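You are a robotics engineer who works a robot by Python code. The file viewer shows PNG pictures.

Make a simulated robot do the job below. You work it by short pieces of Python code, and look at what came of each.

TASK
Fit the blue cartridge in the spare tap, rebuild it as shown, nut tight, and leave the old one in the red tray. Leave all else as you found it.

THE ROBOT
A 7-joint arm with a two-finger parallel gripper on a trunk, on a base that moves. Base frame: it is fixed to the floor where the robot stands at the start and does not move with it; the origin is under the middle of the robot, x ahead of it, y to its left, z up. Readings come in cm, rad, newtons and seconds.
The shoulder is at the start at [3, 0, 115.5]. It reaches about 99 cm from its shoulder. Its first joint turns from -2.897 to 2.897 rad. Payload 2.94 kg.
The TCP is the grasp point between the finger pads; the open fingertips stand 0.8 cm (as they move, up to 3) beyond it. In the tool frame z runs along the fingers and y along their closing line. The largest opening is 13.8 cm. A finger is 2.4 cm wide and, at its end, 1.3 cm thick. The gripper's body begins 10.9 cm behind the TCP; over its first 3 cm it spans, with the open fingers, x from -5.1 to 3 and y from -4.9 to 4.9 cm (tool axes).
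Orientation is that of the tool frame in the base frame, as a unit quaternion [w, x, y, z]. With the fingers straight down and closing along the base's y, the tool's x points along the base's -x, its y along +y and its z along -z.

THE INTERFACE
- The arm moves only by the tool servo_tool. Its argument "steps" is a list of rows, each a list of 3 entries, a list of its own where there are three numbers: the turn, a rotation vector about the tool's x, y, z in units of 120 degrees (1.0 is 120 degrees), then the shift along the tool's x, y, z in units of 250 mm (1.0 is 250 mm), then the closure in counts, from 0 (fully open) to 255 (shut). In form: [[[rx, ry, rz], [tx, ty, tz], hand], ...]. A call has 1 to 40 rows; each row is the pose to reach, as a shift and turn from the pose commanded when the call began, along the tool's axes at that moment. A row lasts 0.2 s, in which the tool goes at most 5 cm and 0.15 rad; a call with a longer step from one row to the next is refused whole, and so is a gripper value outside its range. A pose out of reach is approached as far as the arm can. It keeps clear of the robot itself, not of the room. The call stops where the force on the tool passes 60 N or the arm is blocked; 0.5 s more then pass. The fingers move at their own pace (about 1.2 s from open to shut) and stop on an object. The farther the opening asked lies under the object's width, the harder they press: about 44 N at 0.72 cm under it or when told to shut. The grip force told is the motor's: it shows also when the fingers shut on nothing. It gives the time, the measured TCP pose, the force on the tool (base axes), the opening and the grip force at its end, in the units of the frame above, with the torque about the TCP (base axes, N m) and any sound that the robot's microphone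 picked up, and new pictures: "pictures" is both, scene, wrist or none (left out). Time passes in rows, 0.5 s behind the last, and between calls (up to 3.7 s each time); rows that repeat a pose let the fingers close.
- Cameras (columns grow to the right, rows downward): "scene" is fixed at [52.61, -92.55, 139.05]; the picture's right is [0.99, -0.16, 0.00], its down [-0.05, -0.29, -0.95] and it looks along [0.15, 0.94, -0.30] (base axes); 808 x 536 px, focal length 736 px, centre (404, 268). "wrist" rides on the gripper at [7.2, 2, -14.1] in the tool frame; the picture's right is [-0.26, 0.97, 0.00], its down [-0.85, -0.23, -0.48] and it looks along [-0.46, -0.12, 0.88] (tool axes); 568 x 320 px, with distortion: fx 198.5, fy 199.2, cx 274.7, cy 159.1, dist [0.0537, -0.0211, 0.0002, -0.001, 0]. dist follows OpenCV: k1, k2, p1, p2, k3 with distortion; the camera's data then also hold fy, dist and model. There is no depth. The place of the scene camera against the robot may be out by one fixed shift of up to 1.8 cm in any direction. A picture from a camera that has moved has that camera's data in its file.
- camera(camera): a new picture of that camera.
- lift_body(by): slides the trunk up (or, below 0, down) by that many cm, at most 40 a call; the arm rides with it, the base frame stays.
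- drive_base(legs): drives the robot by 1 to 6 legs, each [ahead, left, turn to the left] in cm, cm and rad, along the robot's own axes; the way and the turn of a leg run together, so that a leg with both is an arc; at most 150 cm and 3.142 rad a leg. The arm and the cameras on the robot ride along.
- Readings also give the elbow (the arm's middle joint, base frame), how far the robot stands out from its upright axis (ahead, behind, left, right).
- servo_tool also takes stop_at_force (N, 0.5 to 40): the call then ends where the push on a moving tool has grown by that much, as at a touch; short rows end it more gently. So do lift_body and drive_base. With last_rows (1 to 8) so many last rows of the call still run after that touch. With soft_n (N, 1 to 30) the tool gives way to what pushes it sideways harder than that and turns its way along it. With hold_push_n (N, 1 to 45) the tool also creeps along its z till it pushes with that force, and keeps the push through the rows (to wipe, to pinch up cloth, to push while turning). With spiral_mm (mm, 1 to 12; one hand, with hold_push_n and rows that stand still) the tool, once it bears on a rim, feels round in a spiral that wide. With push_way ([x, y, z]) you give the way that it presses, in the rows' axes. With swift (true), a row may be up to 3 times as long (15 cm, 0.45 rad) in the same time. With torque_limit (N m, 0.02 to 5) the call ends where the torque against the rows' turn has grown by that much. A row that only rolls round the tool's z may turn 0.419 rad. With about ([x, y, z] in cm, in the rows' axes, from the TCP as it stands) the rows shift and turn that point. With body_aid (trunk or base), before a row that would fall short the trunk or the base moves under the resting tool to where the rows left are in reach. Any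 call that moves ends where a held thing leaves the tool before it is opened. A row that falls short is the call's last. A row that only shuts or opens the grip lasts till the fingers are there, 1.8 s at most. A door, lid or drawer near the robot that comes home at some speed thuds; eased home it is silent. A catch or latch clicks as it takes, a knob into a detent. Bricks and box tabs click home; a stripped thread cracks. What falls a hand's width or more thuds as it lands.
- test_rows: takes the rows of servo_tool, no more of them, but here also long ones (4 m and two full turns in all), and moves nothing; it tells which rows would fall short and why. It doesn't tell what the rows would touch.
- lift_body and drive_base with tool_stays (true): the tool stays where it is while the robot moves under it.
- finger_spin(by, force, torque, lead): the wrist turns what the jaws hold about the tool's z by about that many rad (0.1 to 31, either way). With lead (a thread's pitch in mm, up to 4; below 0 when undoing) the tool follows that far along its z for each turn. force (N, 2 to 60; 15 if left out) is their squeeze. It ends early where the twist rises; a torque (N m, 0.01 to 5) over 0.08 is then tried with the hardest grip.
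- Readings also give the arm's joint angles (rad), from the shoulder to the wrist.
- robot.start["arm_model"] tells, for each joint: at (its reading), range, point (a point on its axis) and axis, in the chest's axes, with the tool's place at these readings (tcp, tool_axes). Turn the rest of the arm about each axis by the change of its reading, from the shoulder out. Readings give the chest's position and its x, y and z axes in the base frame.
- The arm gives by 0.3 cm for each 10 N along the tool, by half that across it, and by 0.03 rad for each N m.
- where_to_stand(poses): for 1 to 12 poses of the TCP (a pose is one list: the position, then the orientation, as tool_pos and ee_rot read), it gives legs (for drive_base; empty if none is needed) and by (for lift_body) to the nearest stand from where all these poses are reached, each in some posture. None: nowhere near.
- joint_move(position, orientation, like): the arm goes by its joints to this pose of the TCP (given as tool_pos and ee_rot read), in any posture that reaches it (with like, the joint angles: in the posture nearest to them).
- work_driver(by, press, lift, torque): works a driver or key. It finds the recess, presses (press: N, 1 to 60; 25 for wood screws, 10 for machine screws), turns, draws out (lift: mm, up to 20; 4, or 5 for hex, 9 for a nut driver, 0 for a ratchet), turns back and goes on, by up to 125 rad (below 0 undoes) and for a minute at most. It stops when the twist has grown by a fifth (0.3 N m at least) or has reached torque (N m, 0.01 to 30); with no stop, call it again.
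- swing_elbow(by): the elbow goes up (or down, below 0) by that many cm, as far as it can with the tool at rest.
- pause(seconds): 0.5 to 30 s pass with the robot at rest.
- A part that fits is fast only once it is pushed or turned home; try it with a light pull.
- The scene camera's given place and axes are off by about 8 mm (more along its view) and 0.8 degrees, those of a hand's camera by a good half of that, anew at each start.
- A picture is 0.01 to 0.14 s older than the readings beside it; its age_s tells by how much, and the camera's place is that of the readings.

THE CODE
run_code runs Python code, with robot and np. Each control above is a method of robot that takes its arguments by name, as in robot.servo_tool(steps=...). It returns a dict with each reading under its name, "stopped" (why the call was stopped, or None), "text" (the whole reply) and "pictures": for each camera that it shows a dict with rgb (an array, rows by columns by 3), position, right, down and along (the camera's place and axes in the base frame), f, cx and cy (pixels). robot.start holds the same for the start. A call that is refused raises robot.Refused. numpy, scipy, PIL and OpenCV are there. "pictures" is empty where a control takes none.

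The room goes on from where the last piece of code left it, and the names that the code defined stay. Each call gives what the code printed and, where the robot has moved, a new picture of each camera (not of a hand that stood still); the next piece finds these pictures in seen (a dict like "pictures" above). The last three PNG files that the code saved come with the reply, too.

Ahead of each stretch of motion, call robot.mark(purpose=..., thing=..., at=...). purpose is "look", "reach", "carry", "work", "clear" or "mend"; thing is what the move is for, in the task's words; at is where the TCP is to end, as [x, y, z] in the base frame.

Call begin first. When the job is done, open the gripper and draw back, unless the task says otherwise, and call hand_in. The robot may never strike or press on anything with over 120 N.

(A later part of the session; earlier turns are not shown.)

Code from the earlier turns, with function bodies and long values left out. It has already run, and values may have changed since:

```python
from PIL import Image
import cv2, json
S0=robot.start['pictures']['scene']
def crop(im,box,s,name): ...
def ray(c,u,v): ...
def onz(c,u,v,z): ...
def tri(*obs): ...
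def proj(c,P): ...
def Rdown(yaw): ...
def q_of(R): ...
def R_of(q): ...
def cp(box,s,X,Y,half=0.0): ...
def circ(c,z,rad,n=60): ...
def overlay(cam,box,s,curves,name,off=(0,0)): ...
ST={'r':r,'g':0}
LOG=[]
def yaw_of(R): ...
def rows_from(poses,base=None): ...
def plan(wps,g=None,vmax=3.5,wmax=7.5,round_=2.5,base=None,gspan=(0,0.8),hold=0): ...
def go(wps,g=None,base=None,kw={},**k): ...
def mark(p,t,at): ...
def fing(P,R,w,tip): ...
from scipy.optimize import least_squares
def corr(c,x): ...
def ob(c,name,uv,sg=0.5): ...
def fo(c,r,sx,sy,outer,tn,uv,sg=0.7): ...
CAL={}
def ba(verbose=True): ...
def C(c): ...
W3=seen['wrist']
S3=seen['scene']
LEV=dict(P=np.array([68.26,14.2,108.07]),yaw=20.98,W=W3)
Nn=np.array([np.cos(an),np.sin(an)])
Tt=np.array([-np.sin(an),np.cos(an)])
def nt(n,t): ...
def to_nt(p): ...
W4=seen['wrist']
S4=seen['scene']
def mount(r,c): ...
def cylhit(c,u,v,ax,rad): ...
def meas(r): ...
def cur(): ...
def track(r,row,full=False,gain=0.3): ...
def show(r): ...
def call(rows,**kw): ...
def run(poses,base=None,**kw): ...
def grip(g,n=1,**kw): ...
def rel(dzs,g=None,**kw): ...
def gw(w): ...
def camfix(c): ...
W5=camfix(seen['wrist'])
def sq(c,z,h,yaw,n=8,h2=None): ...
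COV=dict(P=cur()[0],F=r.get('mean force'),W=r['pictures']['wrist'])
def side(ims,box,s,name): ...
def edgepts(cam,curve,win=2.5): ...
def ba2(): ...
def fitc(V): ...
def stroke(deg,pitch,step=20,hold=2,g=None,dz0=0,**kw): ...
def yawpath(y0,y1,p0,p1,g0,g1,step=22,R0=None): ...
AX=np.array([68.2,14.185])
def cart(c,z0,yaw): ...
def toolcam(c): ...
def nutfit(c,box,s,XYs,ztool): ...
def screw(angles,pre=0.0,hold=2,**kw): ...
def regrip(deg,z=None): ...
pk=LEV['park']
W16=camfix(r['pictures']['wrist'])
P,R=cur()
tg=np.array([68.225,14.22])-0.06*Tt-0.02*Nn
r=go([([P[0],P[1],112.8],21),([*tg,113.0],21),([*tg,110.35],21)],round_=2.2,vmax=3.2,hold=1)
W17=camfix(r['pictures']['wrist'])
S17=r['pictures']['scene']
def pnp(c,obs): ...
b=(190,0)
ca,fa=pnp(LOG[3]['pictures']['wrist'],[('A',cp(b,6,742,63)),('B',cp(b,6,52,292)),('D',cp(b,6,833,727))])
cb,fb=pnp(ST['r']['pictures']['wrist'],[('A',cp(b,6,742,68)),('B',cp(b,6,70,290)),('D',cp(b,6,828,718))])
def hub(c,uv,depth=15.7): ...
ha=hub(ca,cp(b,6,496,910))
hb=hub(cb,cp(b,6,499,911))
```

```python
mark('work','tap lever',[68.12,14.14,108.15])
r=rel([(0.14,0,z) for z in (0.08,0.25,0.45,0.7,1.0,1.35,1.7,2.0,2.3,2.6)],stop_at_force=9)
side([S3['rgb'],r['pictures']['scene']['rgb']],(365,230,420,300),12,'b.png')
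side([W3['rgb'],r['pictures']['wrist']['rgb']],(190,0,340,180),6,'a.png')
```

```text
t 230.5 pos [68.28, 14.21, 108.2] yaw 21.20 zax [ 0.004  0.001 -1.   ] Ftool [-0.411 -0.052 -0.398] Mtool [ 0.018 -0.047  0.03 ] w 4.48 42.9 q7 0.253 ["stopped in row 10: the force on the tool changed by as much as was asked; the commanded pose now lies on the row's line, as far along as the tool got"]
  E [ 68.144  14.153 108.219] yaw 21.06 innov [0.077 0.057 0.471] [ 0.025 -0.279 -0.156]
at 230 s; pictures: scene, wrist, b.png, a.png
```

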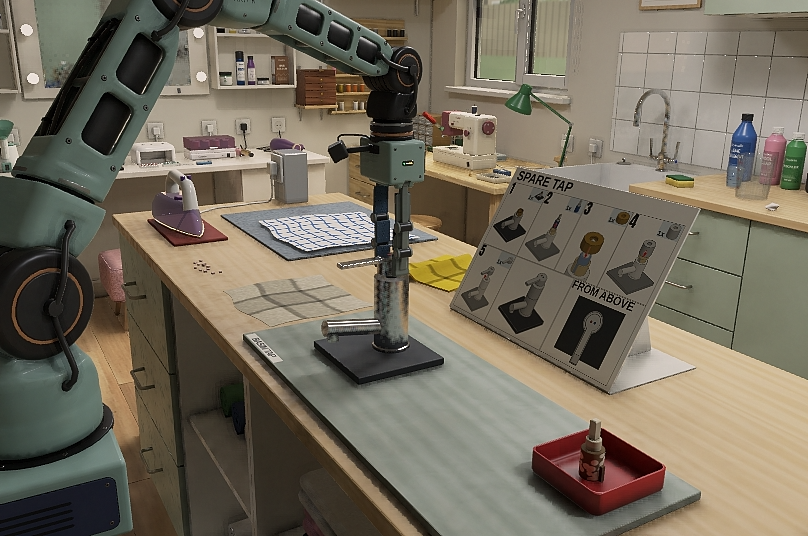

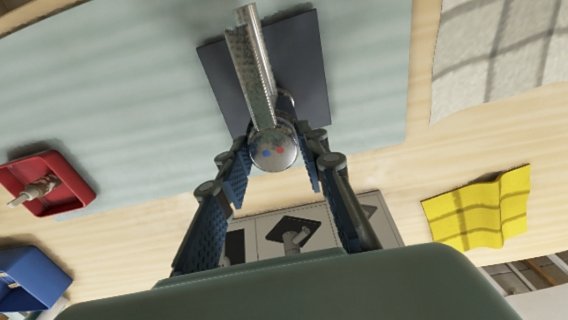

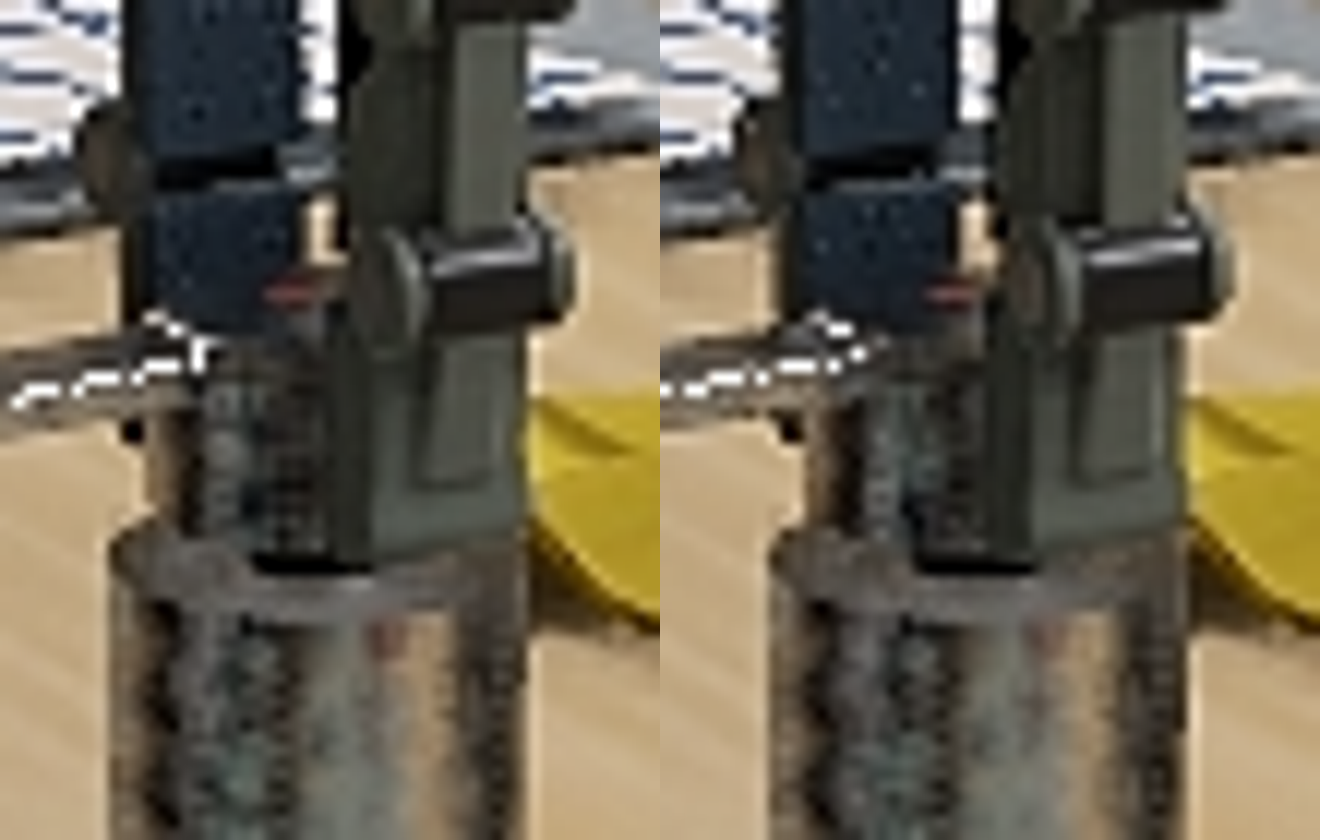

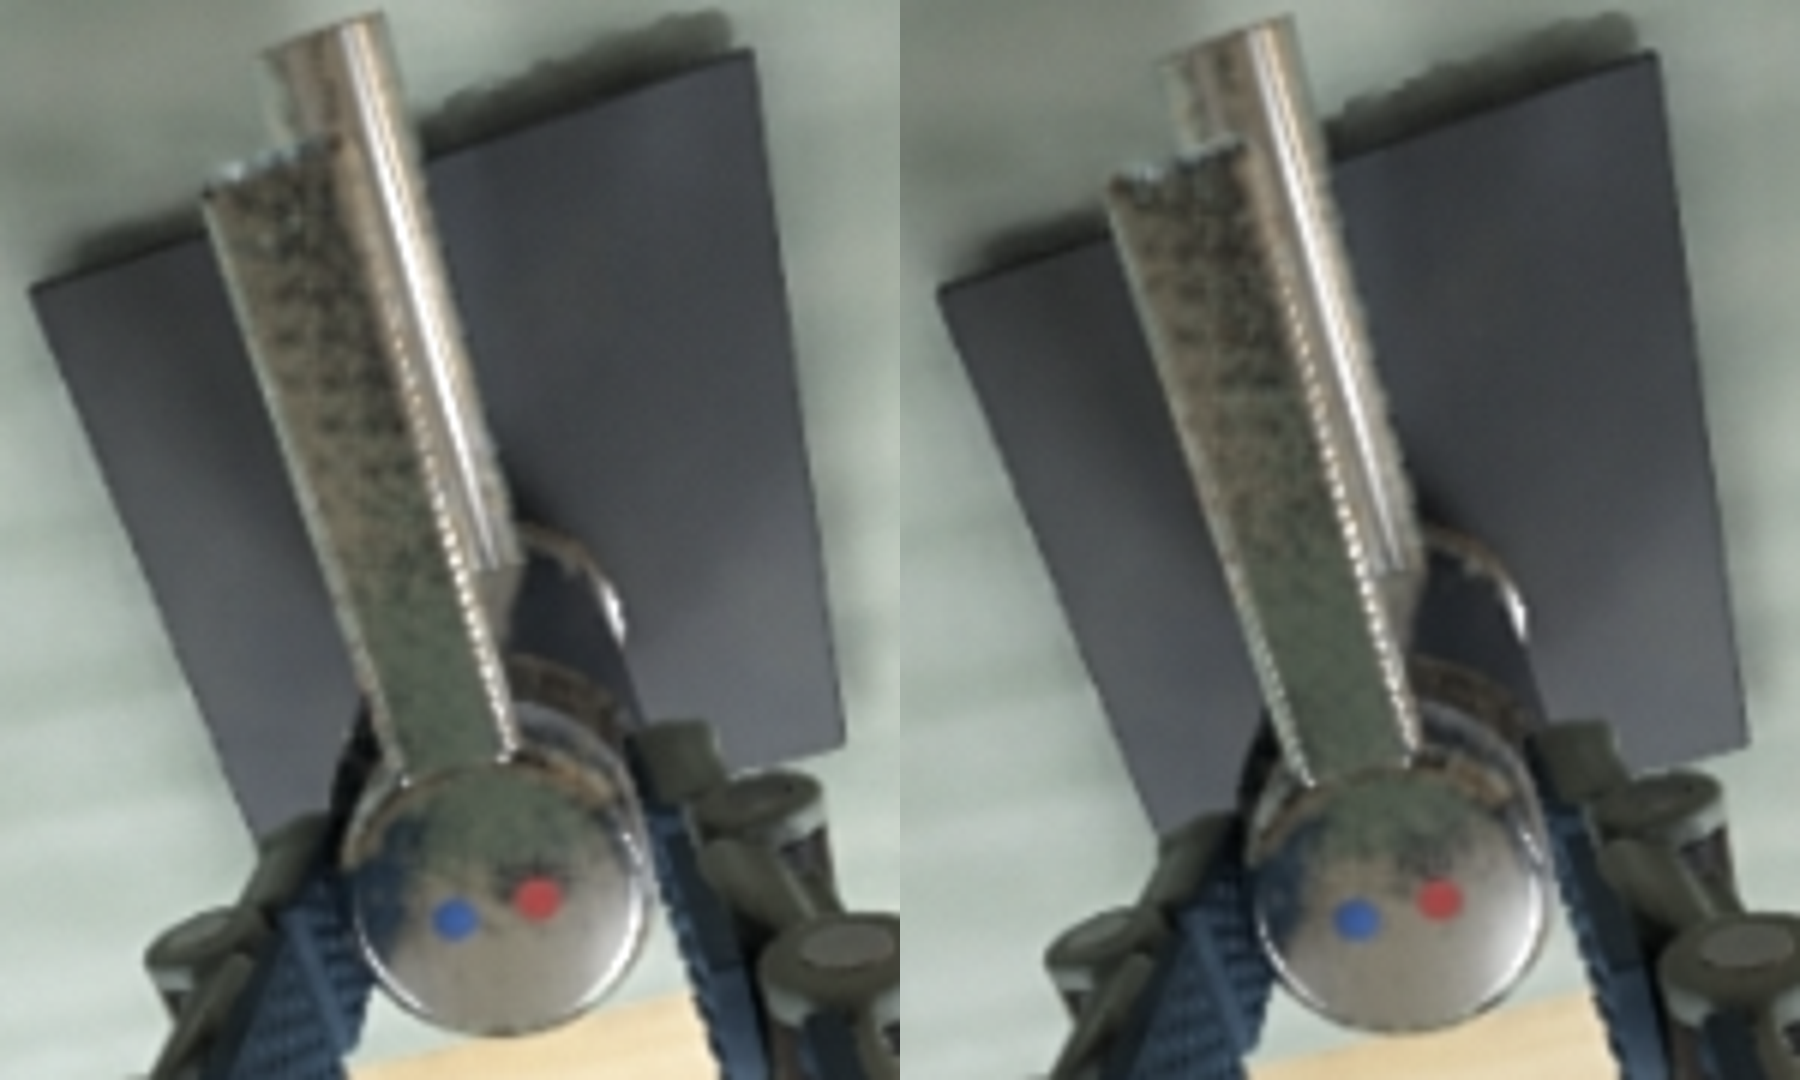

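```python
mark('work','tap lever',[68.2,14.2,108.15])
z0=cur()[0].copy()
r=rel([0.3,0.6,0.85,1.05,1.05,1.05])
ra=r
ST['E']=(z0-[0,0,1.05],cur()[1])
r=rel([-0.5,-0.95,-1.2,-1.2,-1.2,-1.2])
side([S3['rgb'],ra['pictures']['scene']['rgb'],r['pictures']['scene']['rgb']],(335,240,420,300),7,'b.png')
```

```text
t 231.7 pos [68.27, 14.19, 108.19] yaw 21.09 zax [ 0.003  0.007 -1.   ] Ftool [ -1.494  -0.443 -18.695] Mtool [ 0.047  0.018 -0.01 ] w 4.48 43.2 q7 0.248 ['mean force: [1.36, -0.56, 18.65]']
  E [ 68.172  14.146 107.302] yaw 21.07 innov [ 0.09  -0.022  0.444] [-0.329 -0.231 -0.042]
t 233.0 pos [68.28, 14.21, 108.21] yaw 21.20 zax [-0.002  0.002 -1.   ] Ftool [-1.982 -0.987  1.995] Mtool [ 0.035 -0.062 -0.03 ] w 4.48 42.8 q7 0.25 ['mean force: [2.64, 0.07, -1.73]']
  E [ 68.161  14.169 108.348] yaw 21.09 innov [ 0.063  0.064 -0.07 ] [-0.103  0.19  -0.075]
at 233 s; pictures: scene, wrist, b.png
```

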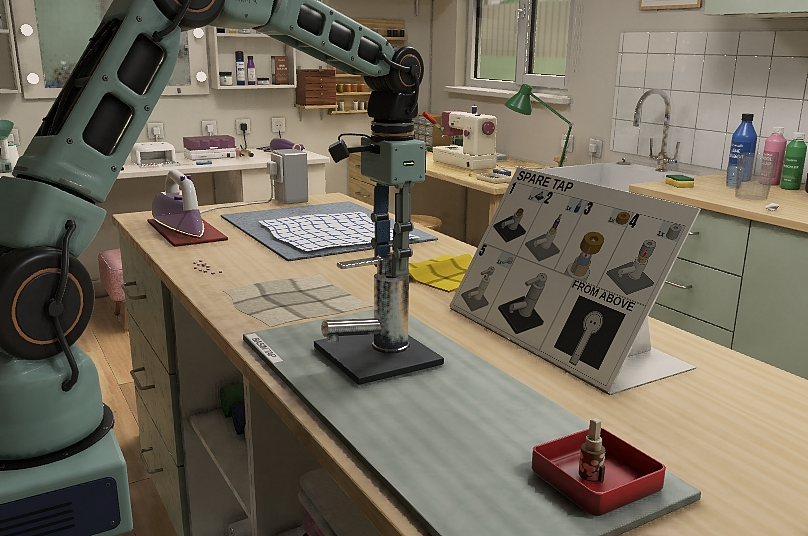

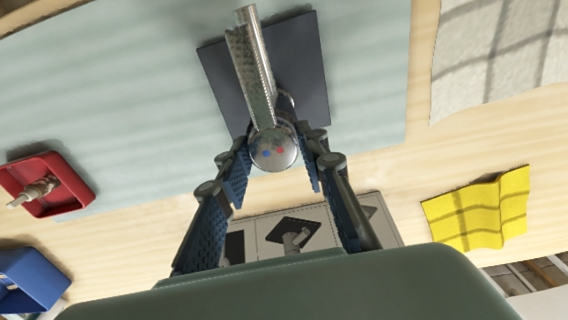

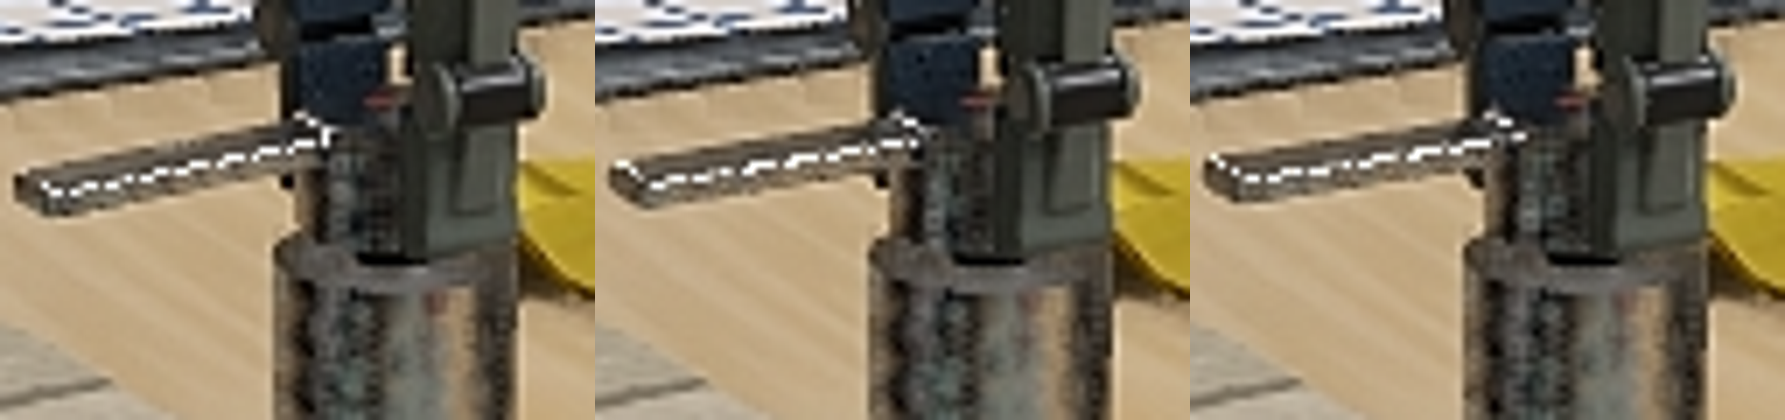

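```python
Sb=r['pictures']['scene']
r=rel([(-0.05,0,-0.1),(-0.05,0,-0.2),(-0.05,0,-0.2),(-0.05,0,-0.2),(-0.05,0,-0.2),(-0.05,0,-0.2)])
print(meas(ra)[0],meas(LOG[-2])[0],meas(r)[0])
side([ra['pictures']['scene']['rgb'],Sb['rgb'],r['pictures']['scene']['rgb']],(335,240,420,300),7,'b.png')
```

```text
t 234.3 pos [68.15, 14.19, 108.45] yaw 21.20 zax [-0.004  0.001 -1.   ] Ftool [-2.324 -1.227  2.388] Mtool [ 0.048 -0.067 -0.02 ] w 4.48 43.1 q7 0.25 ['mean force: [2.81, -0.53, -2.35]']
  E [ 68.192  14.177 108.546] yaw 21.11 innov [-0.051 -0.033 -0.004] [-0.026  0.208 -0.048]
[ 68.255  14.123 108.172] [ 68.245  14.215 108.247] [ 68.198  14.147 108.473]
at 234 s; pictures: scene, wrist, b.png
```

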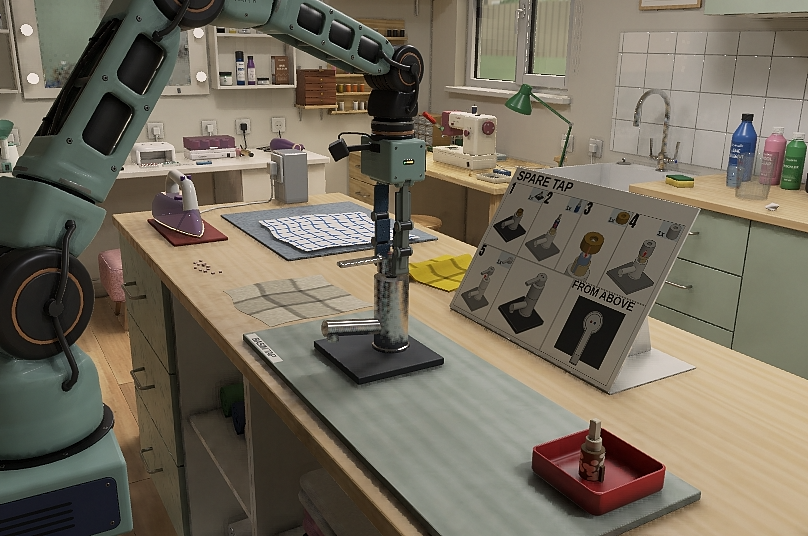

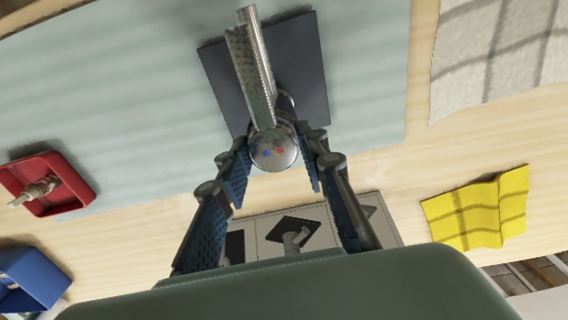

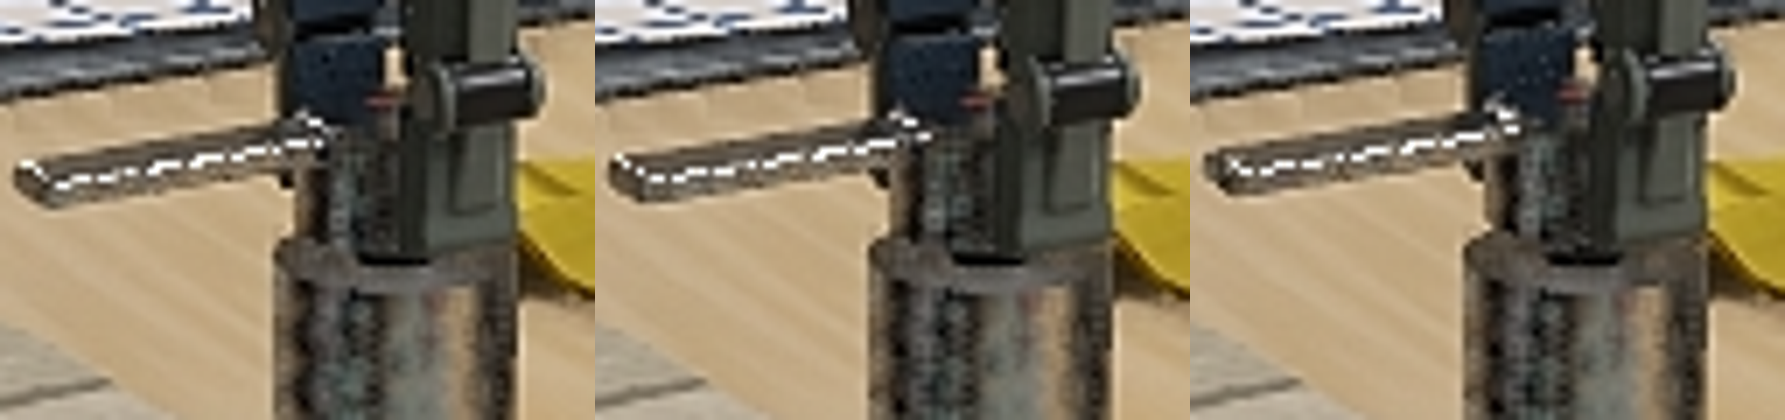

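```python
mark('work','tap lever',[68.22,14.19,108.15])
z0=cur()[0].copy()
r=rel([0.3,0.7,1.1,1.5,1.85,2.15,2.15,2.15])
rb=r;print(meas(r)[0])
ST['E']=(z0-[0,0,2.15],cur()[1])
side([S3['rgb'],ra['pictures']['scene']['rgb'],r['pictures']['scene']['rgb']],(365,245,410,290),13,'b.png')
```

```text
t 236.1 pos [68.11, 14.1, 107.95] yaw 21.09 zax [ 0.008  0.01  -1.   ] Ftool [ -0.532  -1.44  -25.605] Mtool [ 0.098 -0.005 -0.001] w 4.48 44.0 q7 0.25 ['mean force: [1.1, -1.59, 27.92]']
  E [ 68.17   14.173 106.593] yaw 21.11 innov [-0.068 -0.027  0.656] [-0.236 -0.643 -0.005]
[ 68.139  14.129 107.89 ]
at 236 s; pictures: scene, wrist, b.png
```

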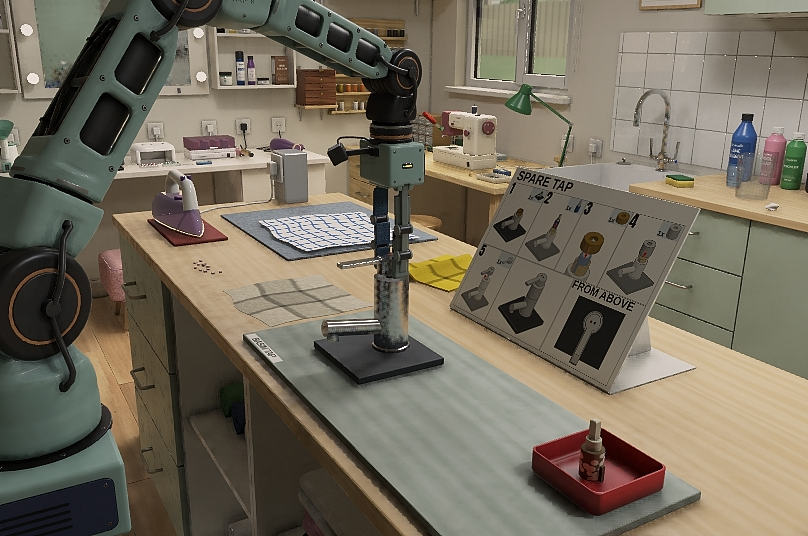

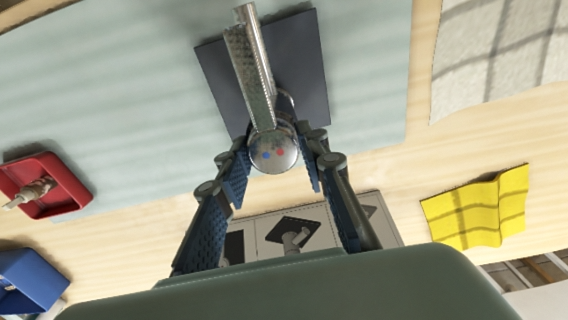

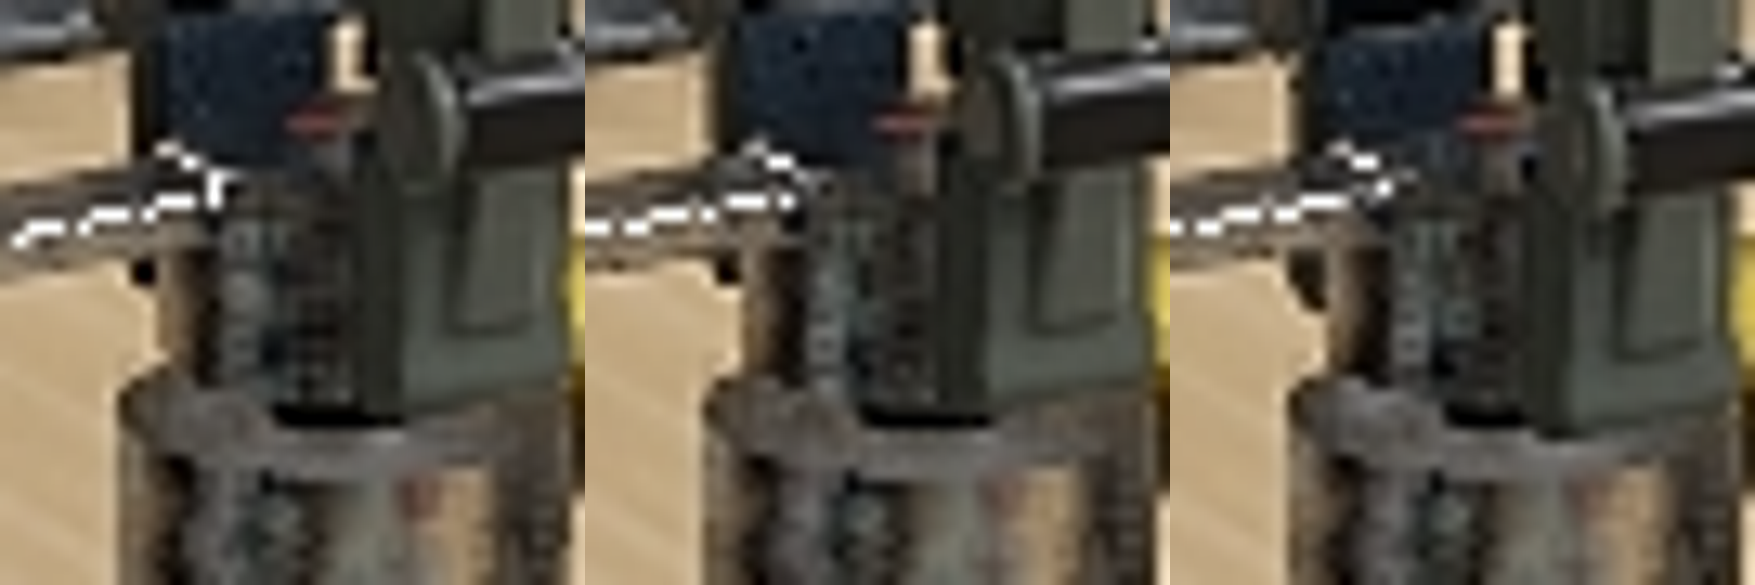

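```python
mark('clear','tap lever',[*nt(58,-13),119])
r=call([[[0,0,0],[0,0,-0.7/25],255],[[0,0,0],[0,0,-1.35/25],255],[[0,0,0],[0,0,-1.35/25],gw(7.0)]])
P,R=cur()
r=go([([P[0],P[1],115.5],21),([*nt(58,-13),119],21)],g=0,round_=3,gspan=(0.15,0.9),hold=1)
Sf=r['pictures']['scene'];Wf=r['pictures']['wrist']
side([S0['rgb'],Sf['rgb']],(305,240,450,390),6,'a.png')
crop(Wf['rgb'],(0,60,400,280),3.5,'b.png')
d=np.abs(cv2.GaussianBlur(S0['rgb'],(0,0),1).astype(int)-cv2.GaussianBlur(Sf['rgb'],(0,0),1).astype(int)).max(2)
Image.fromarray(np.clip(d*4,0,255).astype(np.uint8)).resize((1212,804)).save('c.png')
```

```text
t 237.2 pos [67.99, 14.09, 107.77] yaw 21.09 zax [-0.006 -0.001 -1.   ] Ftool [-0.165  0.151 -0.001] Mtool [-0.022  0.002 -0.02 ] w 6.99 0.0 q7 0.25 []
  E [ 68.15   14.141 107.768] yaw 21.10 innov [-0.132 -0.102  0.072] [0.081 0.577 0.021]
t 239.3 pos [58.83, 8.73, 119.11] yaw 20.73 zax [ 0.001 -0.008 -1.   ] Ftool [0.747 0.288 0.599] Mtool [ 0.004 -0.01  -0.03 ] w 13.79 0.1 q7 0.358 []
  E [ 58.827   8.675 119.036] yaw 20.91 innov [0.07  0.086 0.119] [0.443 0.066 0.295]
at 239 s; pictures: scene, wrist, a.png, b.png, c.png
```

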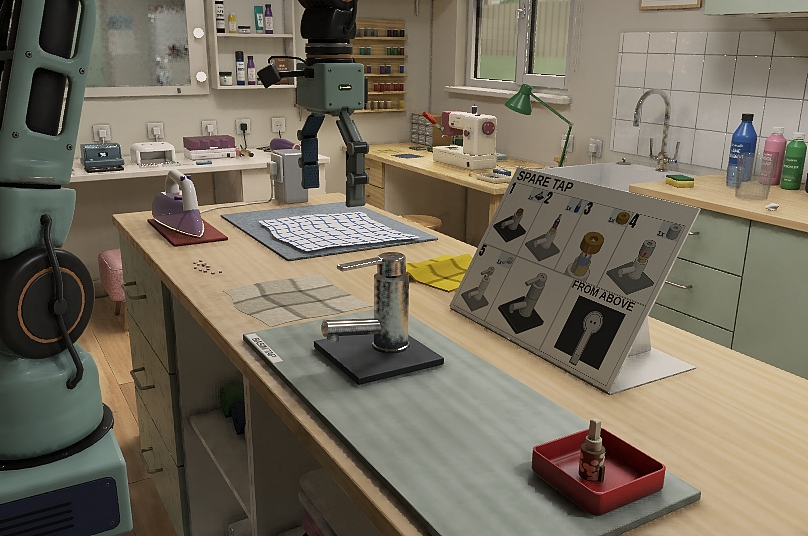

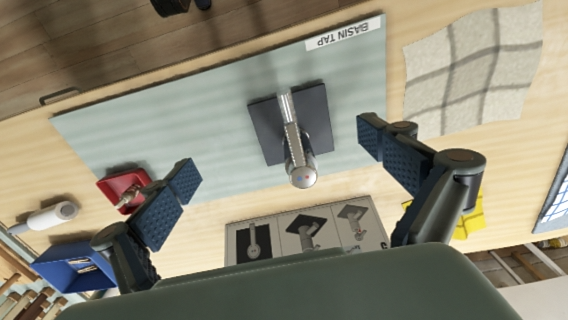

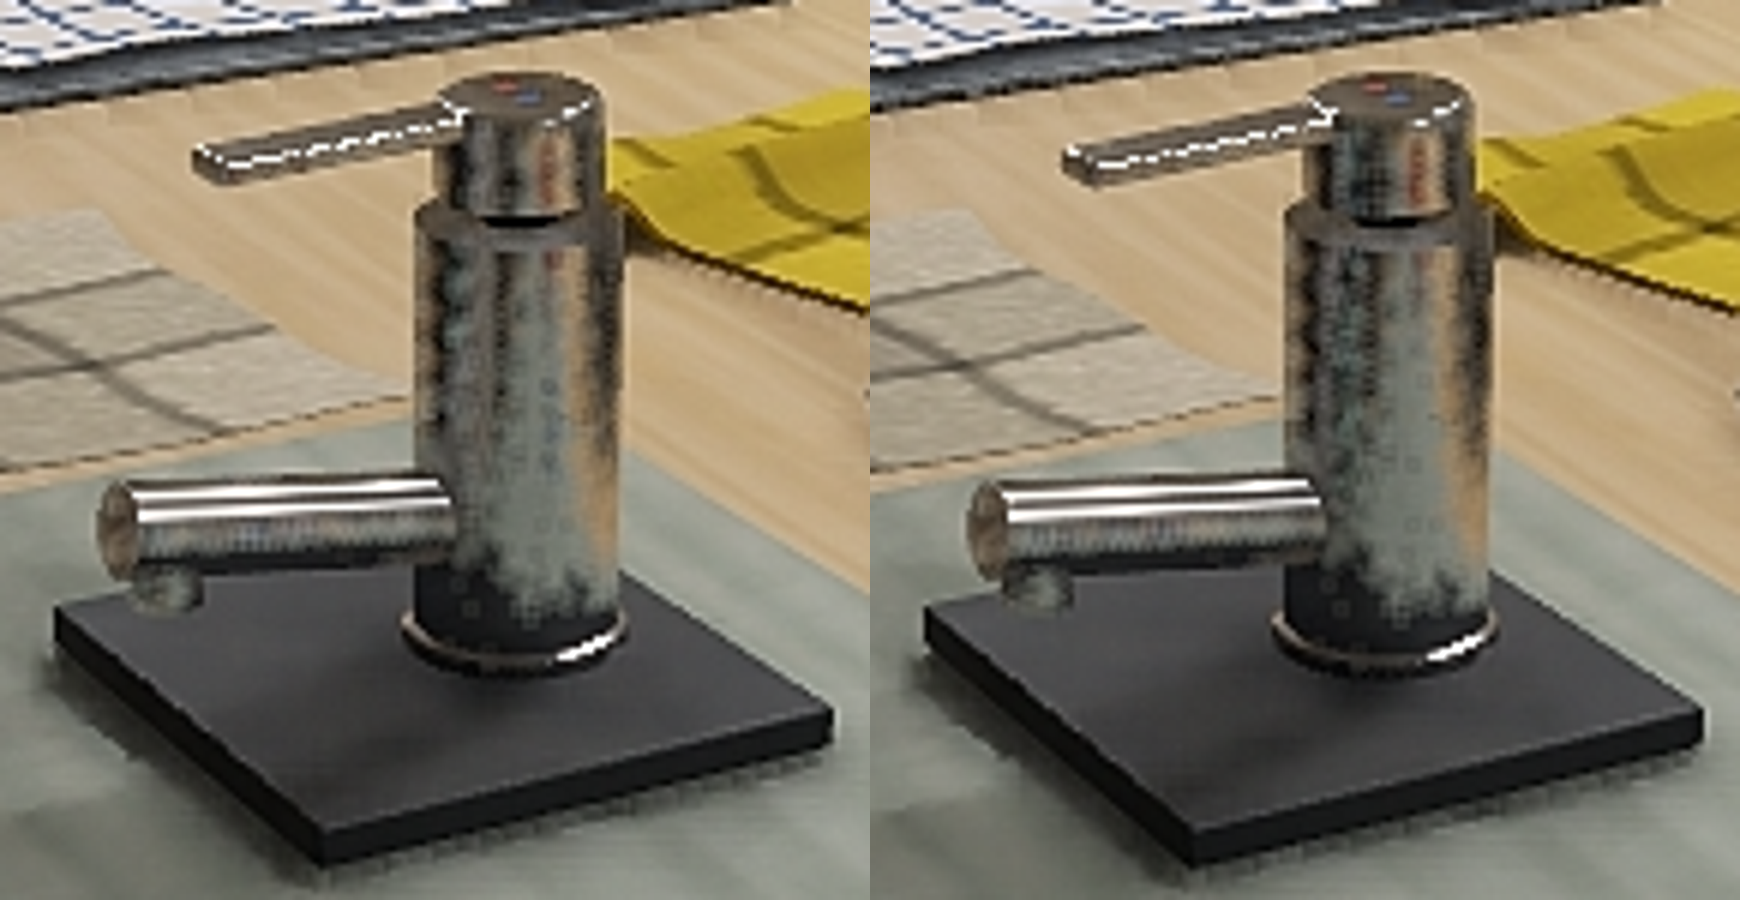

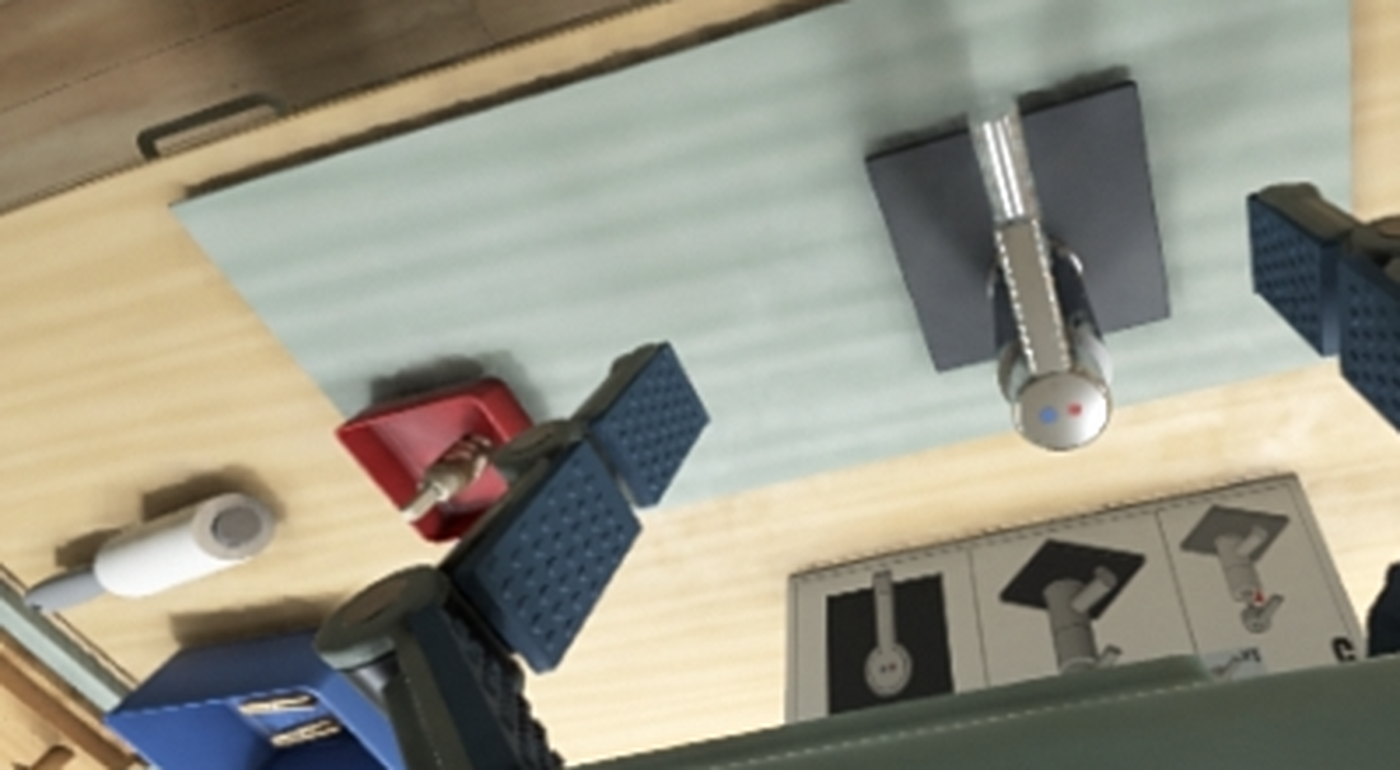

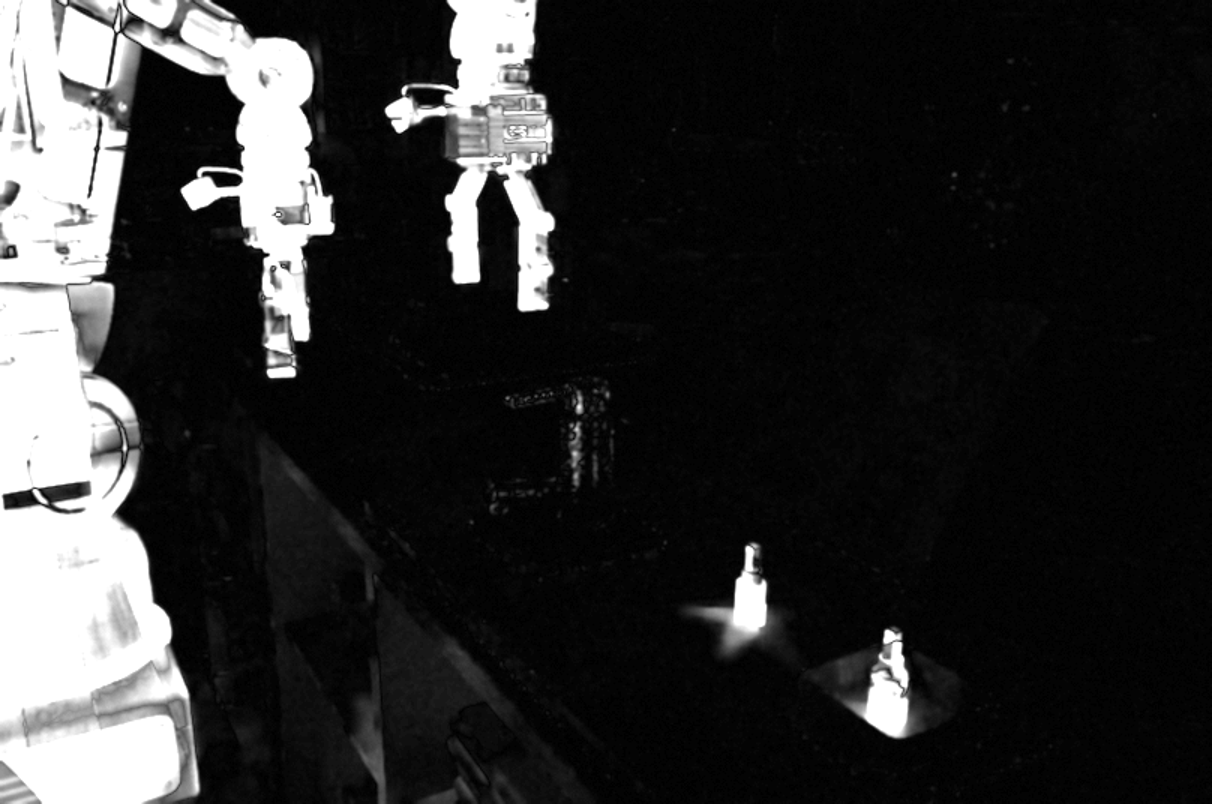

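Request:
hand_in()

```text
Handed in.
```

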